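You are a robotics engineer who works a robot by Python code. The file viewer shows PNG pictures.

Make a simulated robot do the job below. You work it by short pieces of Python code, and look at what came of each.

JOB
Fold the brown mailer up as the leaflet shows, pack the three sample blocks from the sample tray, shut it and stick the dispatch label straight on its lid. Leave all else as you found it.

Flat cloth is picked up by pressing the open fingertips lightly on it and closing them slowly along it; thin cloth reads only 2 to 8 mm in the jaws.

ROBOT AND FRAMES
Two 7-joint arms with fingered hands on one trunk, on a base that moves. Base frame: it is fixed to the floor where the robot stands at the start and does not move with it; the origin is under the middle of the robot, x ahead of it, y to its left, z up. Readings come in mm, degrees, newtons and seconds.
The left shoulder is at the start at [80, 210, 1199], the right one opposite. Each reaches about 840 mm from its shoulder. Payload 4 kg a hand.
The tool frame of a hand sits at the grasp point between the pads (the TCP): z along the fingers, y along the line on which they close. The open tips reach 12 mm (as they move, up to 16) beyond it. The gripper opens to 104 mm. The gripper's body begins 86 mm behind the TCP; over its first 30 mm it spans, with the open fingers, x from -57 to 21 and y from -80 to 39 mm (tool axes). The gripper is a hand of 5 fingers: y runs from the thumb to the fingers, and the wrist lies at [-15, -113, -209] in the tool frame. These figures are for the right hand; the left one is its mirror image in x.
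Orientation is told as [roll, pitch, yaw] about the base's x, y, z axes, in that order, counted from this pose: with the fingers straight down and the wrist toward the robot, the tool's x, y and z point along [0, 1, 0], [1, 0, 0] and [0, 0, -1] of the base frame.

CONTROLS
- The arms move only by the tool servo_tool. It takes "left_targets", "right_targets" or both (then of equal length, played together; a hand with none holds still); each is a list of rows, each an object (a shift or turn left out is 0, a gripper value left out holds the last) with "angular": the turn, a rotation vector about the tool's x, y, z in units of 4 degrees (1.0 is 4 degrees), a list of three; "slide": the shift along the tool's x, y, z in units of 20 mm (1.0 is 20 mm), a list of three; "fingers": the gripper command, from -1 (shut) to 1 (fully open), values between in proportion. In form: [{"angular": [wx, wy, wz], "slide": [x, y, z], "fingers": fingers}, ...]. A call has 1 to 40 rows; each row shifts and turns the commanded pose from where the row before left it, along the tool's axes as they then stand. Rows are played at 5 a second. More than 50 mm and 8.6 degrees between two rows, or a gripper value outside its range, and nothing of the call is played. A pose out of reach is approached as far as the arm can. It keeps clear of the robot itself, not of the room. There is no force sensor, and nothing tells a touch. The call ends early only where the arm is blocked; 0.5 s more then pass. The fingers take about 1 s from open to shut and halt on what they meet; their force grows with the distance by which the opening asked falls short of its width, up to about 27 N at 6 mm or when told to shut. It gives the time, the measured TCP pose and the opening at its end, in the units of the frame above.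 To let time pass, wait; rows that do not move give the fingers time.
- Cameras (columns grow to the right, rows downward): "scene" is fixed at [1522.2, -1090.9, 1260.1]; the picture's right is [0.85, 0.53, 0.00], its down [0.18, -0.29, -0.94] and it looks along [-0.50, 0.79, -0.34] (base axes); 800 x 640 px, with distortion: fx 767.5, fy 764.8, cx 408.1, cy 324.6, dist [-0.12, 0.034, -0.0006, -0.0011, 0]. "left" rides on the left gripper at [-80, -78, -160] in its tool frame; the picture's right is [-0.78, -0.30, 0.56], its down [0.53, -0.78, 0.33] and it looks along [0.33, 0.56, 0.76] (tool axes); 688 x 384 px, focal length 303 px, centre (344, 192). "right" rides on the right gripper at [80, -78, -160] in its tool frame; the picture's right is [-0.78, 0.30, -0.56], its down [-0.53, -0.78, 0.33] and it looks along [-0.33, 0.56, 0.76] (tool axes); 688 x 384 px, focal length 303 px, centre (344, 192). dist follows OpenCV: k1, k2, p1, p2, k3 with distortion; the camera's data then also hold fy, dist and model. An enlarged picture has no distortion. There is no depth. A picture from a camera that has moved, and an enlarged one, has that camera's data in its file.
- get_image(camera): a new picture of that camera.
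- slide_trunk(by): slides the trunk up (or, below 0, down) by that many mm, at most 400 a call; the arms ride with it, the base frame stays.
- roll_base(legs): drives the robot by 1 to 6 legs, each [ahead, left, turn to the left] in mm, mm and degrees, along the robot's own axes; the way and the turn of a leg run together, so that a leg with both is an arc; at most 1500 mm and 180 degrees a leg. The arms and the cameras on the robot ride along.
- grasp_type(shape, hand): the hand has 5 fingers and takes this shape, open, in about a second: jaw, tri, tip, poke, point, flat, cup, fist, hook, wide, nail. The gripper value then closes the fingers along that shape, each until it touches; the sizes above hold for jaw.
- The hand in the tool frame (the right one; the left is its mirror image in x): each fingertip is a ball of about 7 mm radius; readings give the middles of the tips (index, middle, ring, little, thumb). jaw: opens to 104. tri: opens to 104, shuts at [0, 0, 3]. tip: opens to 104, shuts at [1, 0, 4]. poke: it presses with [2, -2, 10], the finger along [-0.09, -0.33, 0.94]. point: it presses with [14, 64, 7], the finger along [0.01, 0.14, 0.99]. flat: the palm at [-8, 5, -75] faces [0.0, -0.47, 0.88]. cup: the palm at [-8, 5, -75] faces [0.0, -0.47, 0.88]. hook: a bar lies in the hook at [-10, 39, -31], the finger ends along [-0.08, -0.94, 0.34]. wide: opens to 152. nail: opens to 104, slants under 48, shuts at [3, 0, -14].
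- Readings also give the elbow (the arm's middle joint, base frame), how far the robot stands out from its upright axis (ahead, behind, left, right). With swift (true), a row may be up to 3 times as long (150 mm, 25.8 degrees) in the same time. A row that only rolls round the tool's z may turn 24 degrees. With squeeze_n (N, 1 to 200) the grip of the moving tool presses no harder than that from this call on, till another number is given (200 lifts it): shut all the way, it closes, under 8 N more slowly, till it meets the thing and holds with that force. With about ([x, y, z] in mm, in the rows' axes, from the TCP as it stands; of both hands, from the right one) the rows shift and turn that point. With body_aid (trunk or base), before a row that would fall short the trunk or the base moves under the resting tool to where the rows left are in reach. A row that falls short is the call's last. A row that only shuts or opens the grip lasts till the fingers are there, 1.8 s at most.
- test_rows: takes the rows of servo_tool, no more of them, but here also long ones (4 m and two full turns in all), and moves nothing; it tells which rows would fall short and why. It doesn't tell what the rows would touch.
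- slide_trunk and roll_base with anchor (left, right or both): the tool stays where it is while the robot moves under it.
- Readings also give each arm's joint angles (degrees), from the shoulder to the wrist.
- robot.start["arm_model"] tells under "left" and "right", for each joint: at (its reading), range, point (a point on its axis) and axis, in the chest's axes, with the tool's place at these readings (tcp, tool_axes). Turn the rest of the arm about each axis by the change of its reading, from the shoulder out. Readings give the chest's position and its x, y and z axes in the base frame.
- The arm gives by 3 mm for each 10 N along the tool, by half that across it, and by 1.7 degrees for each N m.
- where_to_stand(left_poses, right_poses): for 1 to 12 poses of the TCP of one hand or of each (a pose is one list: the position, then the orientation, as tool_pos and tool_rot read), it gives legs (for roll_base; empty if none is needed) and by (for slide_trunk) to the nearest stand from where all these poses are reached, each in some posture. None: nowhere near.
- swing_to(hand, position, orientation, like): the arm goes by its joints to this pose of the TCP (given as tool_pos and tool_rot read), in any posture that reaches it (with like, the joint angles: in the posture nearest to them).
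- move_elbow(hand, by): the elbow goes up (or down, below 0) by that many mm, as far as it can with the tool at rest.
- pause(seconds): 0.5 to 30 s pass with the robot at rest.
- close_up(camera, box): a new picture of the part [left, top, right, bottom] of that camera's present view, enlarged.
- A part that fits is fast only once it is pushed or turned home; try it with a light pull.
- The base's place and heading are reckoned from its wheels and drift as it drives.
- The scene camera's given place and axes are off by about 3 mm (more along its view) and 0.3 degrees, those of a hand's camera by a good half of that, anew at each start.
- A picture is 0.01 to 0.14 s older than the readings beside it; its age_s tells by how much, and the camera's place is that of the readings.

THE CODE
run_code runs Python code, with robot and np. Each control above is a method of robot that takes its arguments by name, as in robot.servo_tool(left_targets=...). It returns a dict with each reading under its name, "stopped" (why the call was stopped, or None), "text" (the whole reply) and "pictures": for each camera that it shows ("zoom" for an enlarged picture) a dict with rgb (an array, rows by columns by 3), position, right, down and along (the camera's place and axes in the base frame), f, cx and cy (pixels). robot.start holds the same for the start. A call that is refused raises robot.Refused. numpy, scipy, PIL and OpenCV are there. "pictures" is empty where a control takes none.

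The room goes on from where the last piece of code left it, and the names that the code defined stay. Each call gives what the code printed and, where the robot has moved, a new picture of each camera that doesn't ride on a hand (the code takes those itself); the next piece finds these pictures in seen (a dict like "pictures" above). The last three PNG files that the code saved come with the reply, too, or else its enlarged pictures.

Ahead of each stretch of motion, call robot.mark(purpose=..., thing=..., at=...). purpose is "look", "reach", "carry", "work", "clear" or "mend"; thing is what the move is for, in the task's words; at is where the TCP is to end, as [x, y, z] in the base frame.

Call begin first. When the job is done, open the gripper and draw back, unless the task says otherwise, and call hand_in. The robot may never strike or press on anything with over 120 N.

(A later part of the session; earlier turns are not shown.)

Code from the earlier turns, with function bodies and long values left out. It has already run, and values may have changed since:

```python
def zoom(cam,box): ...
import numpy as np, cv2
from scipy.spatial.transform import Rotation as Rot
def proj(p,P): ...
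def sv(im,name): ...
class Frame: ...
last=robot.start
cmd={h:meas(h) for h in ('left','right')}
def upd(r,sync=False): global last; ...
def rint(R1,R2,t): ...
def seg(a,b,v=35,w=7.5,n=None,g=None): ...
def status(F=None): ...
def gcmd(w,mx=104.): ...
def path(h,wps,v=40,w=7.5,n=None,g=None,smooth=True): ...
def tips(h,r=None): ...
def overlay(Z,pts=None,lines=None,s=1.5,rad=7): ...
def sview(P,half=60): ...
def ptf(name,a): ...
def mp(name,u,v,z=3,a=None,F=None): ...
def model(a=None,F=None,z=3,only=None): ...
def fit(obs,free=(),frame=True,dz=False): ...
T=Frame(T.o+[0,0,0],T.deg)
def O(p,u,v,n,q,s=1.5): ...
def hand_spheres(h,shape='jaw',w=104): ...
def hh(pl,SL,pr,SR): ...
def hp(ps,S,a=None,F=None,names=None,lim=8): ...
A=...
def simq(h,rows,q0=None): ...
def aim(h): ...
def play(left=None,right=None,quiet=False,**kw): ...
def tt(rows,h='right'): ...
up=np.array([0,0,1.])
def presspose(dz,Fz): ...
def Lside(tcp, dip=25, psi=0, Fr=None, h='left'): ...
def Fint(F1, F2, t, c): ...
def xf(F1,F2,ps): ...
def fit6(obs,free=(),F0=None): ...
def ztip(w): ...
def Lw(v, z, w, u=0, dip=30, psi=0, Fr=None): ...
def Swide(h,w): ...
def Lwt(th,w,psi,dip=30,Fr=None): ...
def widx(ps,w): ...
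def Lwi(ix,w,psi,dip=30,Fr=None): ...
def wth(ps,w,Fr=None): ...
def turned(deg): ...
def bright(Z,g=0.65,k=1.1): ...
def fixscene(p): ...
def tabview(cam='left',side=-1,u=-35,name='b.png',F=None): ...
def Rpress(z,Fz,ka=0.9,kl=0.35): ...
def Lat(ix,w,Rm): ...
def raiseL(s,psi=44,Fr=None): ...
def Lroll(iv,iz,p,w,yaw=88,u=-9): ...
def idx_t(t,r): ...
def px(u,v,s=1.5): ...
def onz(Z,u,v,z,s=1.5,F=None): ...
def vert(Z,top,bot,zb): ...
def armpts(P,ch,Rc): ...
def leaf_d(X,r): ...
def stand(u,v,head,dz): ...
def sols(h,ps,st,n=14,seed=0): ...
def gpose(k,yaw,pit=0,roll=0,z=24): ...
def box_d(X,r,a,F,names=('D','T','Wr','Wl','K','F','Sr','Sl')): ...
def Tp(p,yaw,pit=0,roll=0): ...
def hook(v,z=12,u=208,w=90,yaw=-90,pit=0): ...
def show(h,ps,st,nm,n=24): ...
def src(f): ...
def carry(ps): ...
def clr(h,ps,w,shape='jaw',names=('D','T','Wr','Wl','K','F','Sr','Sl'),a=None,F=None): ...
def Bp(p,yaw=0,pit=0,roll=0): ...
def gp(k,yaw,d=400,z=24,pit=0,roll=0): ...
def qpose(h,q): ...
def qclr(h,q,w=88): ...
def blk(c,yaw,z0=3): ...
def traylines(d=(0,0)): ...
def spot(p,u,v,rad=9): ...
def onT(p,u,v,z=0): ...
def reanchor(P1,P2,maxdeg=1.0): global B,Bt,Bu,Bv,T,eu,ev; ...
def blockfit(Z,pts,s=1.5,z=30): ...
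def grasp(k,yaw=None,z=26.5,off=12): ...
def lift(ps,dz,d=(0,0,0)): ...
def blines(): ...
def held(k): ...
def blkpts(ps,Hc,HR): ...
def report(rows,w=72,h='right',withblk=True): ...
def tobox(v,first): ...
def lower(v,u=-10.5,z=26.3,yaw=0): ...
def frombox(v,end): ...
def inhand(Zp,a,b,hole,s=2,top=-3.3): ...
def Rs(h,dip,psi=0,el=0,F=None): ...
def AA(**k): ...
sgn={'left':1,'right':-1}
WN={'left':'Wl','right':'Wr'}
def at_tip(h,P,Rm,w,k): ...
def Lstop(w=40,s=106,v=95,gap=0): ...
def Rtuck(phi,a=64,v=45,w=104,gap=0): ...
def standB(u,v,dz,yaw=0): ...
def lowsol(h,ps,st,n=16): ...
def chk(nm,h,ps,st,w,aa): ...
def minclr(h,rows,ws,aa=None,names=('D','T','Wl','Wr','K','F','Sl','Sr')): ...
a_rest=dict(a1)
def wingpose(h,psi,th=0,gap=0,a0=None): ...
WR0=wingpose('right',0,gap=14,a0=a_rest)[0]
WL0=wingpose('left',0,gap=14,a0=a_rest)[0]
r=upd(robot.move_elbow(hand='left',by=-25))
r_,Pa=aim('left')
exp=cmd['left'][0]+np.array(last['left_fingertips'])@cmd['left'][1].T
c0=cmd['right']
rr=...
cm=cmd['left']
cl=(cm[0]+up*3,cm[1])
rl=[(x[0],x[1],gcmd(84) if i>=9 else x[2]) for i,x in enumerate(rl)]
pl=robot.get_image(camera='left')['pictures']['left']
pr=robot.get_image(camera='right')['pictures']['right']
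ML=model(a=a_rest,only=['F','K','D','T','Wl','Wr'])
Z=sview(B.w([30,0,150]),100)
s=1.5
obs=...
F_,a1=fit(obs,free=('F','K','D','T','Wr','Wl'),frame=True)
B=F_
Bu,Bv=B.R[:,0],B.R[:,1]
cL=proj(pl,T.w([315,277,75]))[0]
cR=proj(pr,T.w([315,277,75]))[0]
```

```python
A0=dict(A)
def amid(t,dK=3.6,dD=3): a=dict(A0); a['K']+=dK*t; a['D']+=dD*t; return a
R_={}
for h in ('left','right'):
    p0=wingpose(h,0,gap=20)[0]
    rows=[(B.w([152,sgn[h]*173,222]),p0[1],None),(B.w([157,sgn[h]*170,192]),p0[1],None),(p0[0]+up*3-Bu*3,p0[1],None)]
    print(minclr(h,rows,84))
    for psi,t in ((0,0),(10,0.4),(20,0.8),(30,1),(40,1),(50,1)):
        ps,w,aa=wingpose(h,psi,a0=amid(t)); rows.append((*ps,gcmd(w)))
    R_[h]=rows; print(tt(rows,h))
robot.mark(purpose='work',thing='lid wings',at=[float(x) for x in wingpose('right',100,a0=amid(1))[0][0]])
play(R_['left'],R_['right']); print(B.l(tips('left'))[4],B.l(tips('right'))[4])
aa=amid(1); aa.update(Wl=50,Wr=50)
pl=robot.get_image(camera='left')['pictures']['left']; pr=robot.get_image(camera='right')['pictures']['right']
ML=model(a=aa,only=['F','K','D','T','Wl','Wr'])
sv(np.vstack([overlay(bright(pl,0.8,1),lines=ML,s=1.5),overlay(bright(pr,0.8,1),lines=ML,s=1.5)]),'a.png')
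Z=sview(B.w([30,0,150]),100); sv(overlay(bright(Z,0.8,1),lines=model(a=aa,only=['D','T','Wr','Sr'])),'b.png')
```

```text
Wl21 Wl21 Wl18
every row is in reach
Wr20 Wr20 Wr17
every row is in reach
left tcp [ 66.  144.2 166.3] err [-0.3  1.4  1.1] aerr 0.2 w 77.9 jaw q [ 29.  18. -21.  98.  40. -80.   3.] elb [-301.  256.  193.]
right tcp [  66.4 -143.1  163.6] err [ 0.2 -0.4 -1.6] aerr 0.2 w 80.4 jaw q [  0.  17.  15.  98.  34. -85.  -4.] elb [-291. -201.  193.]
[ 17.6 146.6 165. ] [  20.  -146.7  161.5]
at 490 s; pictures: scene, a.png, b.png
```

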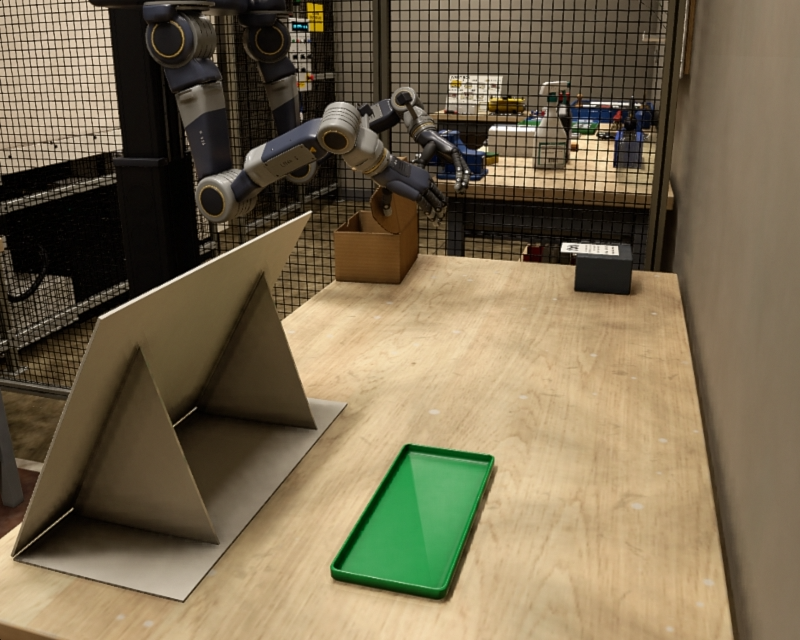

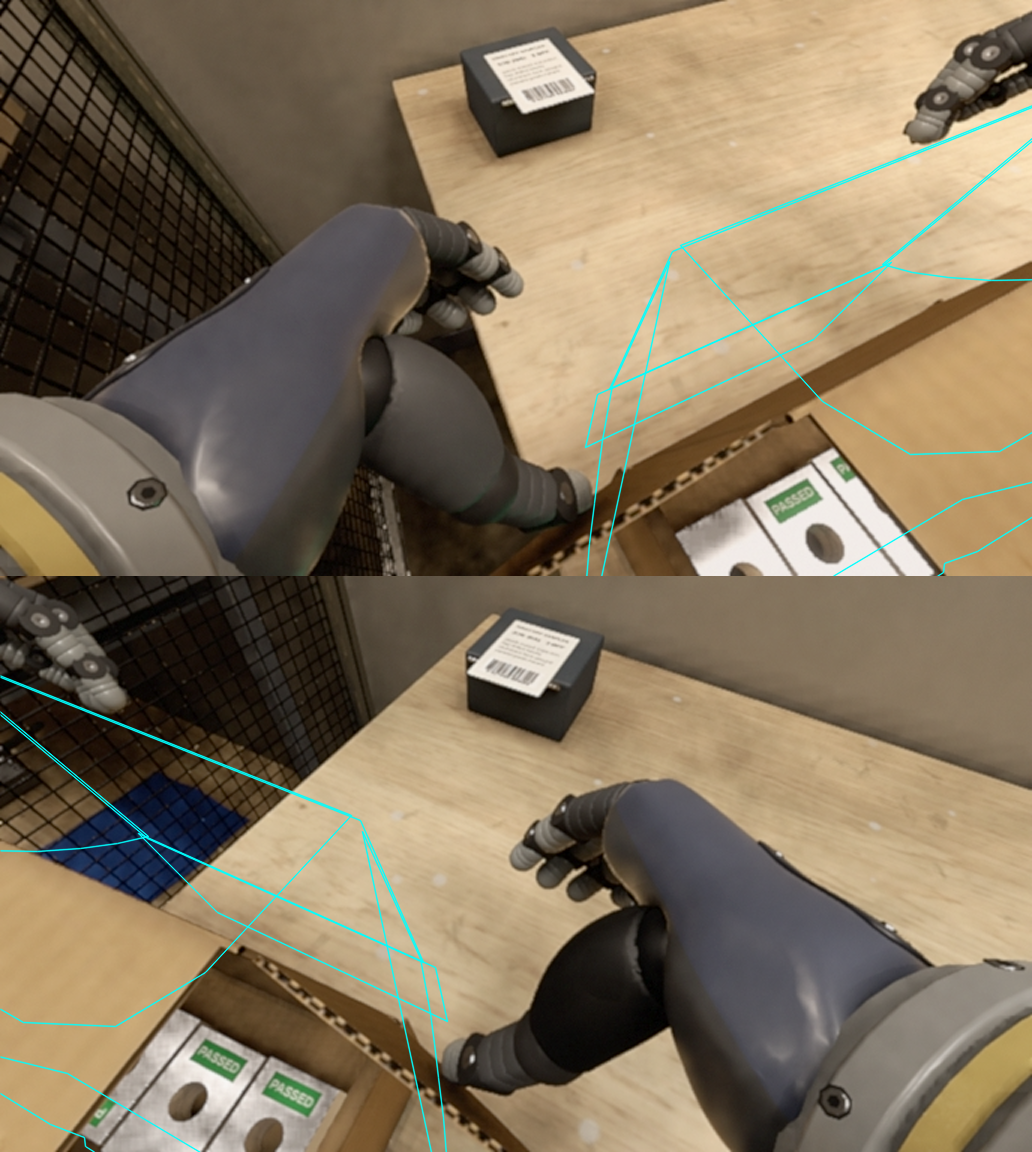

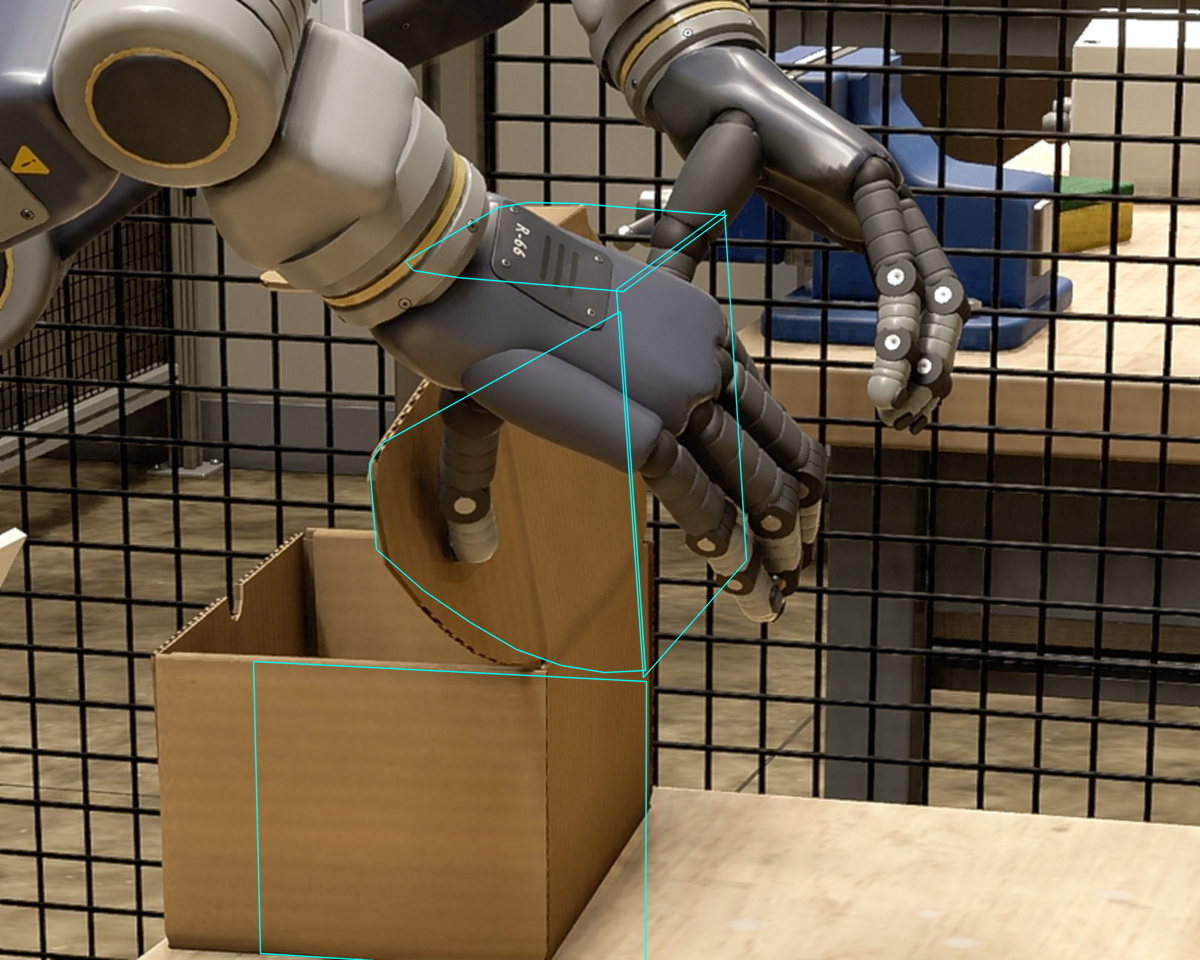

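```python
s=1.5
obs=[O(Z,548,672,'K',(170,-104.5,0),s),O(Z,652,803,'base',(68.5,107.5,0),s),O(Z,155,655,'F',(-170,-104.5,0),s),O(Z,303,531,'F',(-170,104.5,1.5),s),O(Z,168,947,'base',(-68.5,-108.5,0),s),O(Z,584,206,'D',(300,97,0),s),O(Z,263,280,'T',(378,-76,1.5),s),
O(Z,385,560,'Wr',(228,-191.5,1.5),s),O(Z,370,475,'Wr',(256,-191.5,1.5),s),O(pl,790,414,'D',(300,97,1.5),s),O(pr,240,947-576,'D',(300,-97,1.5),s),O(pl,530,574,'Wl',(266,173,1.5),s)]
F_,a1=fit(obs,free=('F','K','D','T','Wr','Wl'),frame=True)
print(B.l(F_.o)); B=F_; Bu,Bv=B.R[:,0],B.R[:,1]; A.update(a1)
ML=model(only=['F','K','D','T','Wl','Wr'])
sv(np.vstack([overlay(bright(pl,0.8,1),lines=ML,s=1.5),overlay(bright(pr,0.8,1),lines=ML,s=1.5)]),'a.png')
Z2_=sview(B.w([0,0,90]),100); sv(overlay(bright(Z2_,0.8,1),lines=model(only=['D','T','Wr','Sr','F'])+[[T.w([-201.5,-100,0]),T.w([-201.5,400,0])]]),'b.png')
for h in ('left','right'):
    Rm,t=ptf(WN[h],A); q=(B.l(tips(h)[4])-t)@Rm; print(h,'thumb on wing s,h,z',q[0]-170,abs(q[1])-96.5,q[2])
print(T.l(B.w([-68.5,108,0])),T.l(B.w([-68.5,-108,0])))
```

```text
fit [-135.1  263.1    0. ] turn 5.96 {'F': np.float64(89.3), 'K': np.float64(91.5), 'D': np.float64(7.9), 'T': np.float64(82.6), 'Wr': np.float64(15.0), 'Wl': np.float64(5.0)} res [1.6 3.8 1.3 2.  2.6 1.2 0.8 2.3 1.7 0.2 1.1 4.3]
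[-37.   1.   0.]
left thumb on wing s,h,z 60.447314195124676 46.457784520478555 -7.975315448947306
right thumb on wing s,h,z 58.321626024353236 52.1848387784035 -9.21537357970822
[-214.5  363.4    0. ] [-192.   148.6    0. ]
at 490 s; pictures: a.png, b.png
```

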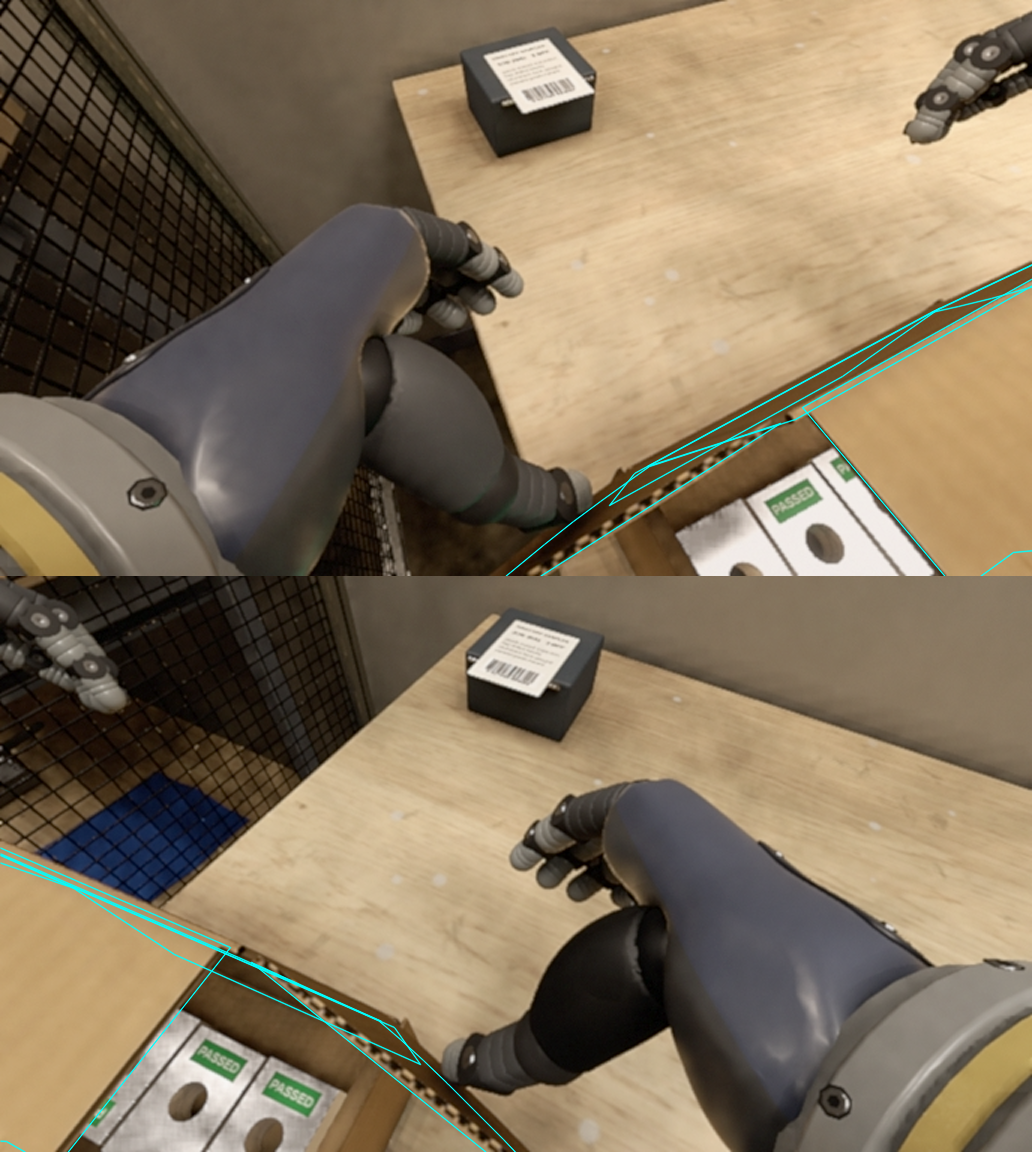

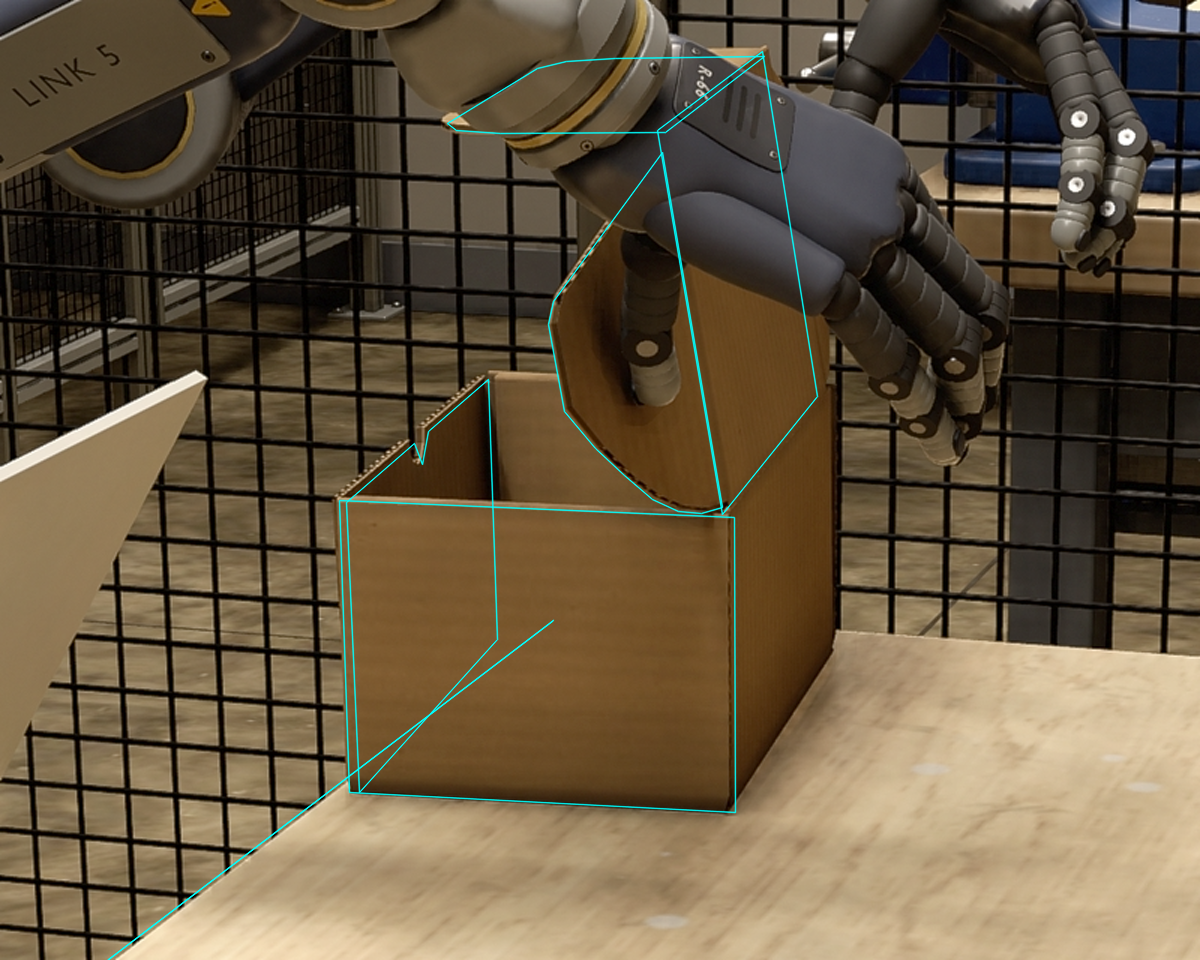

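```python
Arest=AA(K=90,D=1.5,Wl=1,Wr=3)
def wpinch(h,psi,a0,F=None,hh_=58,s=76,dip=58,back=0):
    aa=dict(a0); aa[WN[h]]=psi; F=F or B
    Rl=B.R.T@Rs(h,dip,-psi,0); tilt=aa['K']-90+aa['D']
    Rm=F.R@Rot.from_euler('y',-tilt,degrees=True).as_matrix()@Rl
    P=mp(WN[h],170+s,sgn[h]*(96.5+hh_),1.5,a=aa,F=F); return (P-Rm@[0,0,3+back],Rm),aa
R_={}
for h in ('left','right'):
    c0=cmd[h]; pre=wpinch(h,Arest[WN[h]],Arest,back=50)[0]
    w1=(c0[0]+Bu*16+up*6,c0[1]); w2=(c0[0]+Bu*22-c0[1][:,2]*38,c0[1]); w3=(pre[0]+Bu*42+up*8,rint(c0[1],pre[1],0.5)); 
    rows=[(*w1,None),(*w2,None),(*w3,gcmd(66)),(pre[0]+Bu*16+up*6,pre[1],gcmd(50)),(*pre,gcmd(44))]
    print(minclr(h,rows,[80,80,70,55,44],Arest),tt(rows,h)); R_[h]=rows
    for psi in (0,30,50,60,70):
        ps,aa=wpinch(h,psi,Arest); print(psi,B.l(ps[0]).round(),hp(ps,hand_spheres(h,'jaw',3),aa,names=('D','T','K','Sl','Sr'),lim=25),hp(ps,hand_spheres(h,'jaw',34),aa,names=('D','T','K','Sl','Sr'),lim=25))
print(hh(wpinch('left',60,Arest)[0],hand_spheres('left','jaw',30),wpinch('right',60,Arest)[0],hand_spheres('right','jaw',30)))
```

```text
Wl2 Wl12 Wl23 Wl26 Wl27 every row is in reach
0 [ 65. 156. 183.] {} {}
30 [ 35. 148. 182.] {} {}
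50 [ 19. 135. 182.] {} {}
60 [ 13. 126. 182.] {'T': (20.0, [-3, -41, -50])} {'T': (20.0, [-3, -41, -50])}
70 [  9. 117. 182.] {'T': (12.9, [-4, -37, -68])} {'T': (12.9, [-4, -37, -68])}
Wr-6 Wr3 Wr23 Wr26 Wr27 every row is in reach
0 [  65. -156.  183.] {} {}
30 [  35. -148.  182.] {} {}
50 [  19. -135.  182.] {} {}
60 [  13. -126.  182.] {'T': (20.0, [3, -41, -50])} {'T': (20.0, [3, -41, -50])}
70 [   9. -117.  182.] {'T': (12.9, [4, -37, -68])} {'T': (12.9, [4, -37, -68])}
(np.float64(76.34186420450274), array([  15., -113., -209.]), array([ -15., -113., -209.]))
at 490 s; pictures: scene
```

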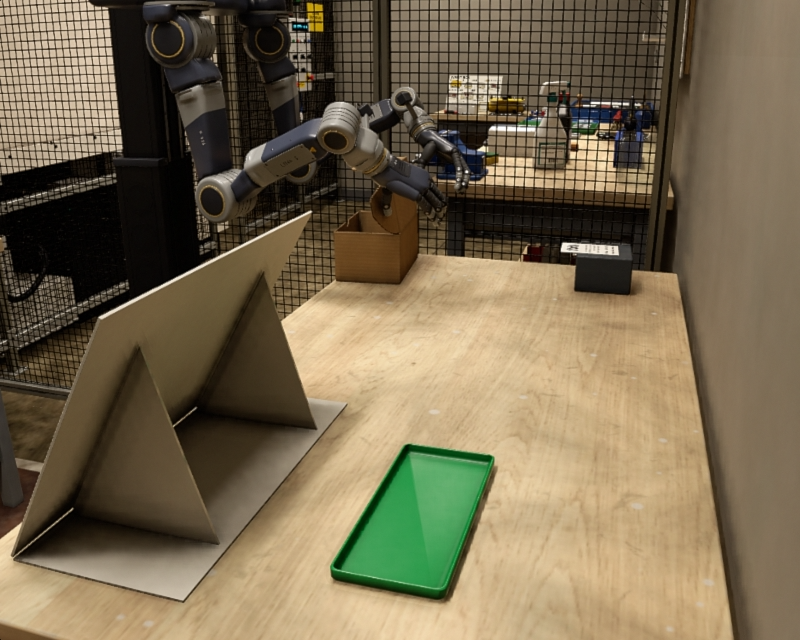

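```python
R_={}
for h in ('left','right'):
    c0=cmd[h]; pre=wpinch(h,Arest[WN[h]],Arest,back=50)[0]
    rows=[(c0[0]+Bu*18+up*3,c0[1],None),(c0[0]+Bu*34-c0[1][:,2]*14,c0[1],None),(c0[0]+Bu*36-c0[1][:,2]*48,c0[1],gcmd(70)),(pre[0]+Bu*40+up*8,rint(c0[1],pre[1],0.5),gcmd(56)),(pre[0]+Bu*14+up*5,pre[1],gcmd(46)),(*pre,gcmd(44))]
    print(minclr(h,rows,[80,80,75,62,50,44],Arest),tt(rows,h)); R_[h]=rows
robot.mark(purpose='mend',thing='lid wings',at=[float(x) for x in wpinch('right',3,Arest)[0][0]])
play(R_['left'],R_['right'])
def look(aa=None,P=(0,0,140),half=100,g=0.8):
    global pl,pr,Z
    pl=robot.get_image(camera='left')['pictures']['left']; pr=robot.get_image(camera='right')['pictures']['right']
    ML=model(a=aa,only=['F','K','D','T','Wl','Wr'])
    sv(np.vstack([overlay(bright(pl,g,1),lines=ML,s=1.5),overlay(bright(pr,g,1),lines=ML,s=1.5)]),'a.png')
    Z=sview(B.w(P),half); sv(overlay(bright(Z,g,1),lines=model(a=aa,only=['D','T','Wr','Sr'])),'b.png')
look(Arest)
```

```text
Wl4 Wl22 Wl30 Wl23 Wl25 Wl27 every row is in reach
Wr-4 Wr13 Wr20 Wr23 Wr25 Wr27 every row is in reach
Traceback (most recent call last):
  File "code267", line 7, in <module>
    play(R_['left'],R_['right'])
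    ~~~~^^^^^^^^^^^^^^^^^^^^^^^^
  File "code77", line 5, in play
    r=_play(left,right,quiet,**kw)
  File "code11", line 40, in play
    r=upd(robot.servo_tool(**a,**kw))
          ~~~~~~~~~~~~~~~~^^^^^^^^^^
Refused: row 4 steps farther than a row can; nothing moved
at 490 s; pictures: scene
```

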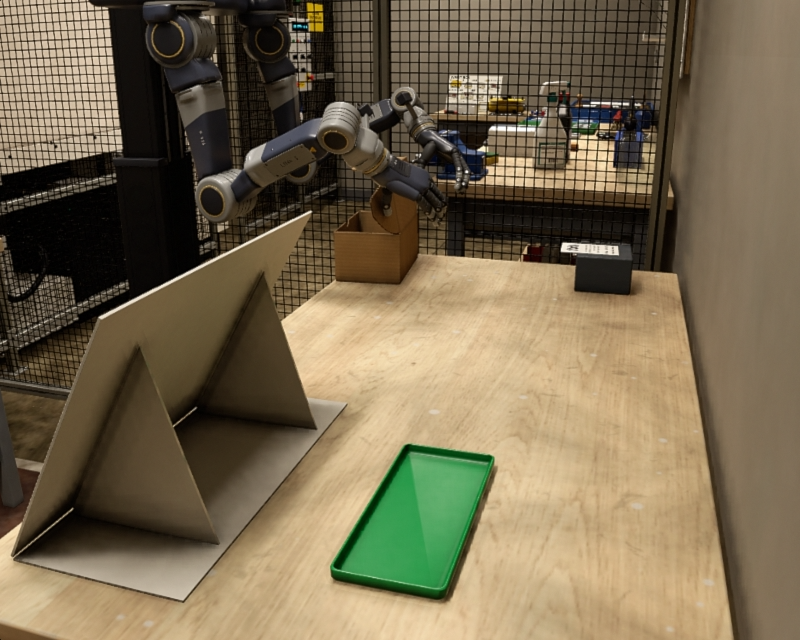

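```python
def fine(h,rows,v=45,w=8.2,start=None):
    out=[]; c=start or cmd[h]
    for x in rows:
        s_=seg(c,x,v=v,w=w); s_[-1]=(x[0],x[1],x[2] if len(x)>2 else None); out+=s_; c=x
    return out
R_={}
for h in ('left','right'):
    c0=cmd[h]; pre=wpinch(h,Arest[WN[h]],Arest,back=50)[0]
    rows=[(c0[0]+Bu*18+up*3,c0[1],None),(c0[0]+Bu*34-c0[1][:,2]*14,c0[1],None),(c0[0]+Bu*36-c0[1][:,2]*48,c0[1],gcmd(70)),(pre[0]+Bu*62+up*4,rint(c0[1],pre[1],0.35),gcmd(60)),(pre[0]+Bu*36+up*8,rint(c0[1],pre[1],0.7),gcmd(52)),(pre[0]+Bu*12+up*4,pre[1],gcmd(46)),(*pre,gcmd(44))]
    rows=fine(h,rows); print(len(rows),minclr(h,rows,70,Arest),tt(rows,h)); R_[h]=rows
robot.mark(purpose='mend',thing='lid wings',at=[float(x) for x in wpinch('right',3,Arest)[0][0]])
play(R_['left'],R_['right'])
def look(aa=None,P=(0,0,140),half=100,g=0.8):
    global pl,pr,Z
    pl=robot.get_image(camera='left')['pictures']['left']; pr=robot.get_image(camera='right')['pictures']['right']
    ML=model(a=aa,only=['F','K','D','T','Wl','Wr'])
    sv(np.vstack([overlay(bright(pl,g,1),lines=ML,s=1.5),overlay(bright(pr,g,1),lines=ML,s=1.5)]),'a.png')
    Z=sview(B.w(P),half); sv(overlay(bright(Z,g,1),lines=model(a=aa,only=['D','T','Wr','Sr'])),'b.png')
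look(Arest)
```

```text
7 Wl9 Wl27 Wl32 Wl25 Wl23 Wl32 Wl38 every row is in reach
7 Wr1 Wr18 Wr23 Wr24 Wr23 Wr32 Wr38 every row is in reach
left tcp [ 63.2 183.8 227.6] err [0.9 1.3 2.2] aerr 0.5 w 42.0 jaw q [ 35.  14. -16. 116.  38. -91.  11.] elb [-277.  256.  191.]
right tcp [  59.5 -182.9  223.9] err [ 0.2 -0.4 -1.4] aerr 0.5 w 42.4 jaw q [  2.  16.  20. 113.  34. -96.   2.] elb [-269. -194.  194.]
at 492 s; pictures: scene, a.png, b.png
```

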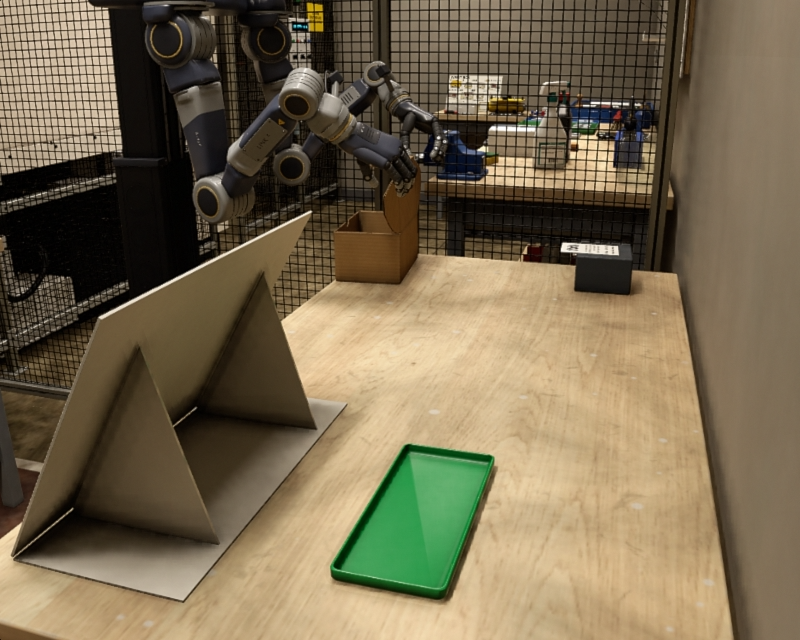

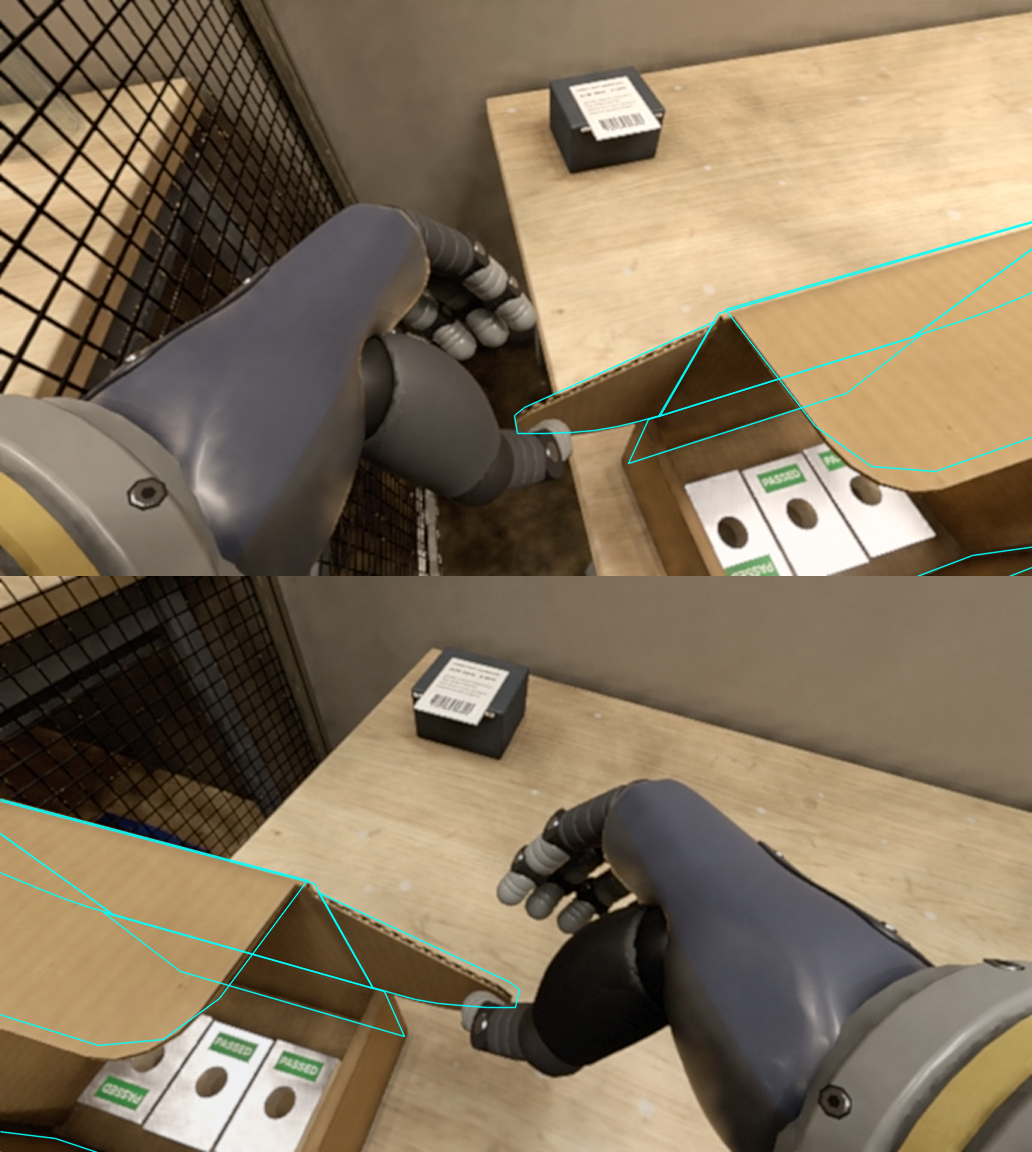

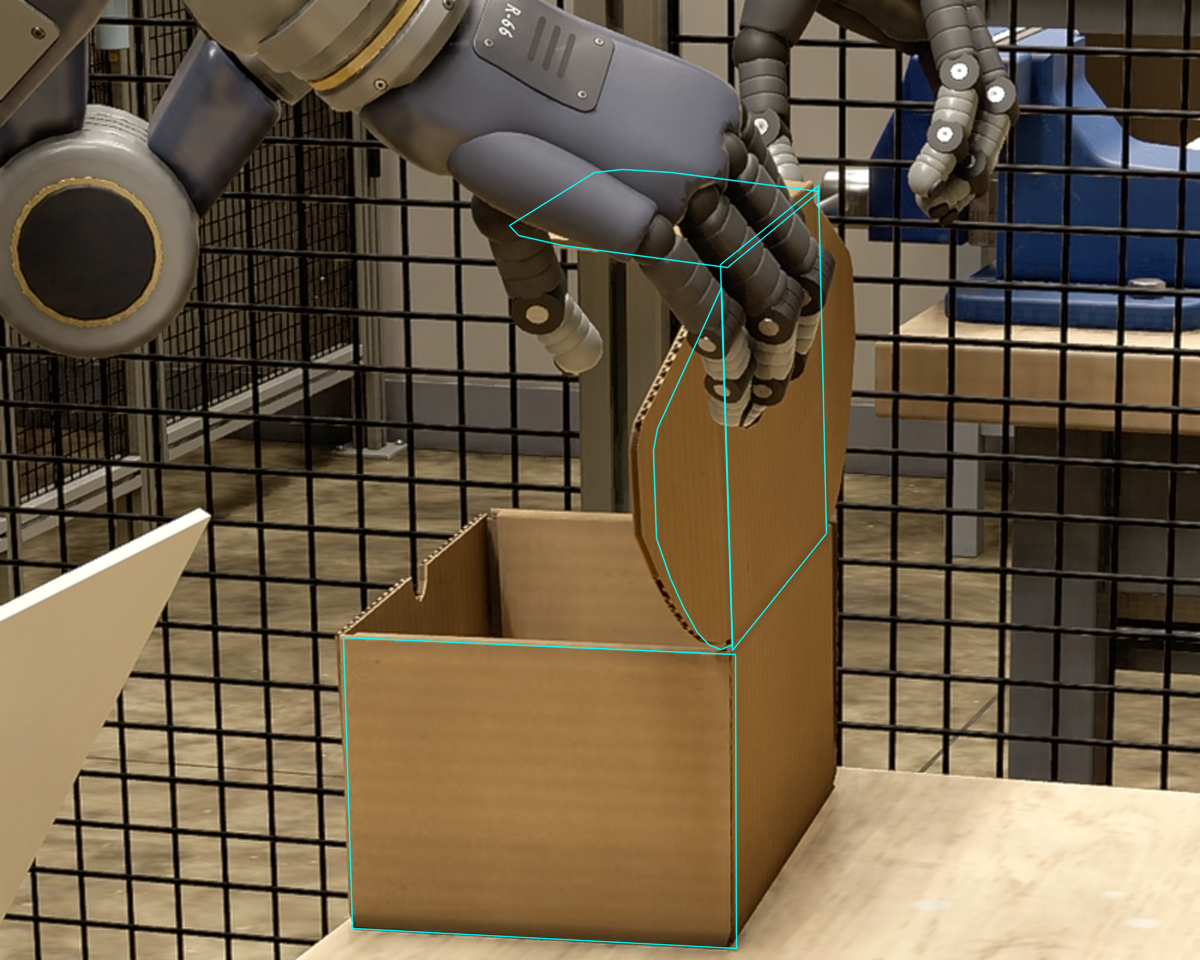

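```python
Arest=AA(K=90.5,D=2,Wl=2,Wr=6); A.update(Arest)
R_={}
for h in ('left','right'):
    pp=lambda b: wpinch(h,Arest[WN[h]],Arest,back=b)[0]
    rows=[(*pp(24),gcmd(34)),(*pp(6),gcmd(24)),(*pp(0),gcmd(14)),(*pp(0),-1.0)]
    print(minclr(h,rows,[38,30,18,3],Arest),tt(rows,h)); R_[h]=rows
robot.mark(purpose='reach',thing='lid wings',at=[float(x) for x in R_['right'][-1][0]])
play(R_['left'],R_['right'],squeeze_n=20); print(last['left_fingertips'],last['right_fingertips'])
look()
```

```text
Wl17 Wl13 Wl7 Wl0 every row is in reach
Wr17 Wr13 Wr7 Wr0 every row is in reach
left tcp [ 62.3 155.3 184.1] err [ 1.7 -0.8  1.2] aerr 0.3 w 0.1 jaw q [ 32.   5. -19. 115.  33. -80.   8.] elb [-312.  229.  181.]
right tcp [  56.7 -156.7  181.2] err [ 0.2 -1.  -1.5] aerr 0.2 w 0.0 jaw q [ -3.   5.  18. 114.  32. -81.   5.] elb [-321. -190.  186.]
[[-7.1, 5.8, 4.1], [10.4, 5.3, 2.4], [27.5, 5.3, 0.1], [42.3, 2.6, -12.1], [-0.3, -5.6, 1.7]] [[5.3, 6.2, 4.0], [-10.3, 5.3, 3.9], [-27.2, 4.1, 0.9], [-42.6, 4.5, -11.5], [1.0, -7.4, 2.4]]
at 496 s; pictures: scene, a.png, b.png
```

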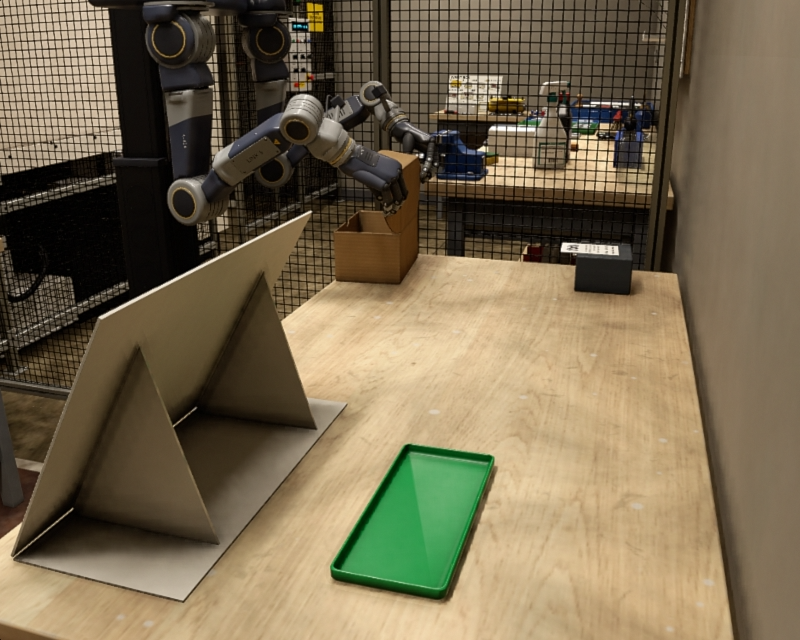

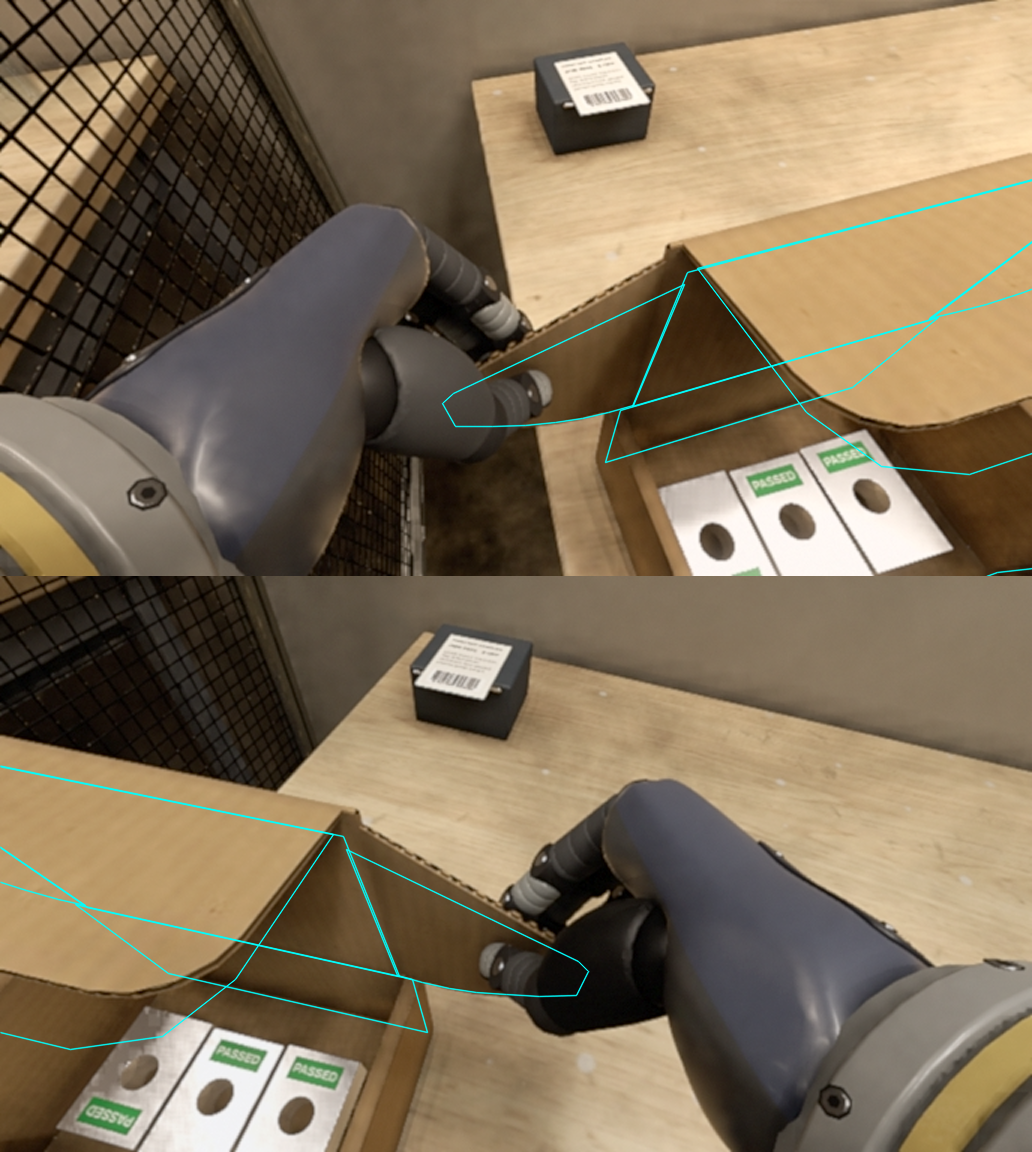

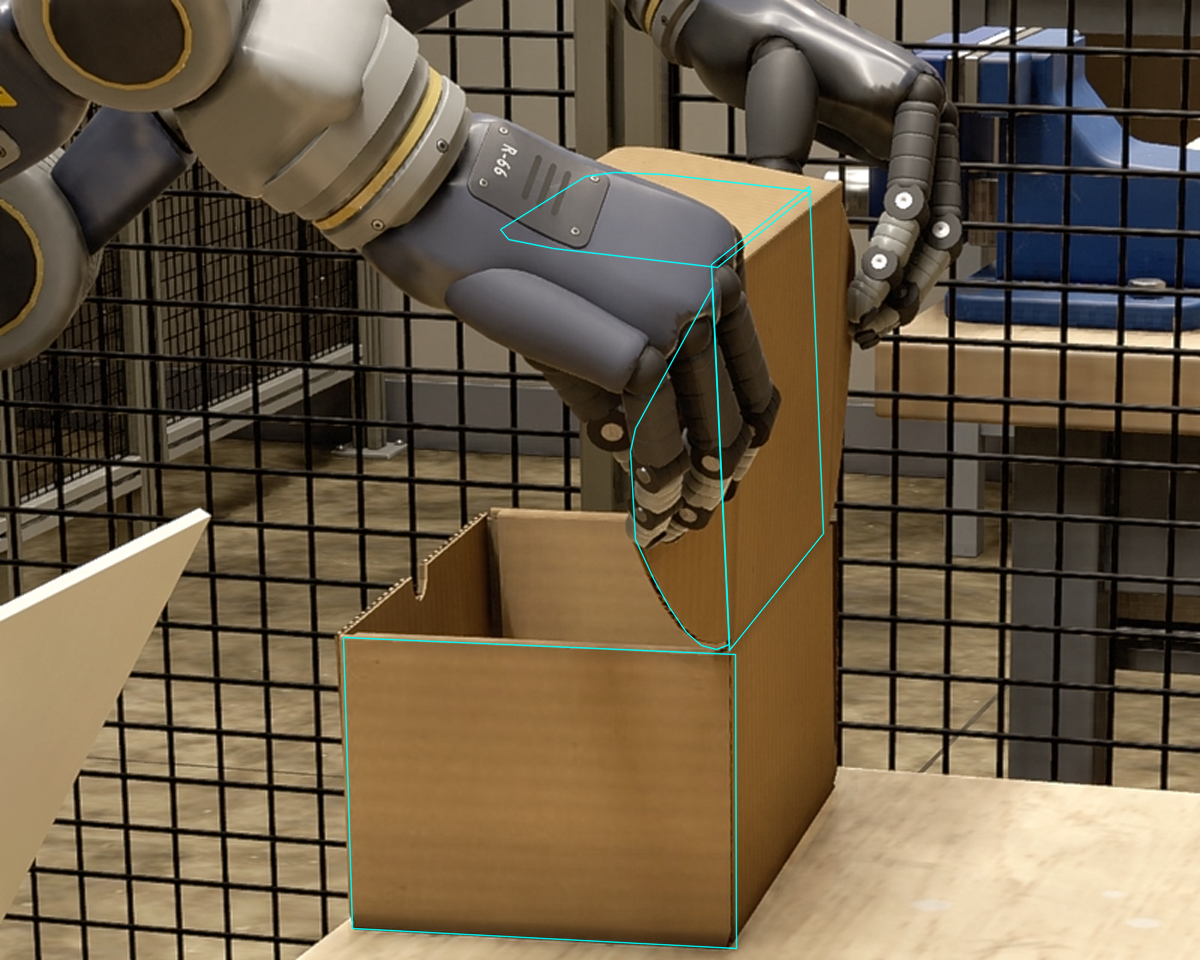

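```python
Bs=Frame(B.o.copy(),B.deg); Be=Frame(T.w([-52,258,0]),T.deg+4.5)
def foldrows(ts):
    R_={}
    for h in ('left','right'):
        rows=[]
        for t in ts:
            Fq=Fint(Bs,Be,t,[0,0,0]); psi=Arest[WN[h]]+(62-Arest[WN[h]])*t
            ps,aa=wpinch(h,psi,Arest,F=Fq); rows.append((*ps,None))
        R_[h]=rows; print(tt(rows,h))
    return R_,Fq
R_,Fq=foldrows([0.06,0.16,0.28,0.40,0.5])
robot.mark(purpose='work',thing='lid wings',at=[float(x) for x in wpinch('right',62,Arest,F=Be)[0][0]])
play(R_['left'],R_['right'],quiet=True)
B=Fq; Bu,Bv=B.R[:,0],B.R[:,1]; status()
look(AA(Wl=32,Wr=34))
```

```text
every row is in reach
every row is in reach
!! left far from aim; robot aim - meas [ 0.5 -5.3 -5.2]  turn about the tool's z of: [60.0, -240.0]
trunk travel left (down, up): [-658.0, 182.0]
robot x, y, heading: [217.3, 99.4, 21.7]
stands out: [504.0, 270.0, 295.0, 286.0]
chest position: [222.2, 97.7, 1284.2]
chest axes: [[0.9299, 0.3677, 0.0001], [-0.3677, 0.9299, -0.0006], [-0.0003, 0.0005, 1.0]]
left tcp [ 30.8 151.9 187. ] err [-0.3  4.9  5.4] aerr 0.5 w 0.1 jaw q [ 22.  -2. -28. 121.  -4. -69.  50.] elb [-393.  225.  186.]
right tcp [  27.7 -146.2  184.4] err [-1.7 -0.3  2.9] aerr 0.3 w 0.2 jaw q [-12.  -2.   8. 120.  -1. -68.  48.] elb [-396. -198.  185.]
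at 497 s; pictures: scene, a.png, b.png
```

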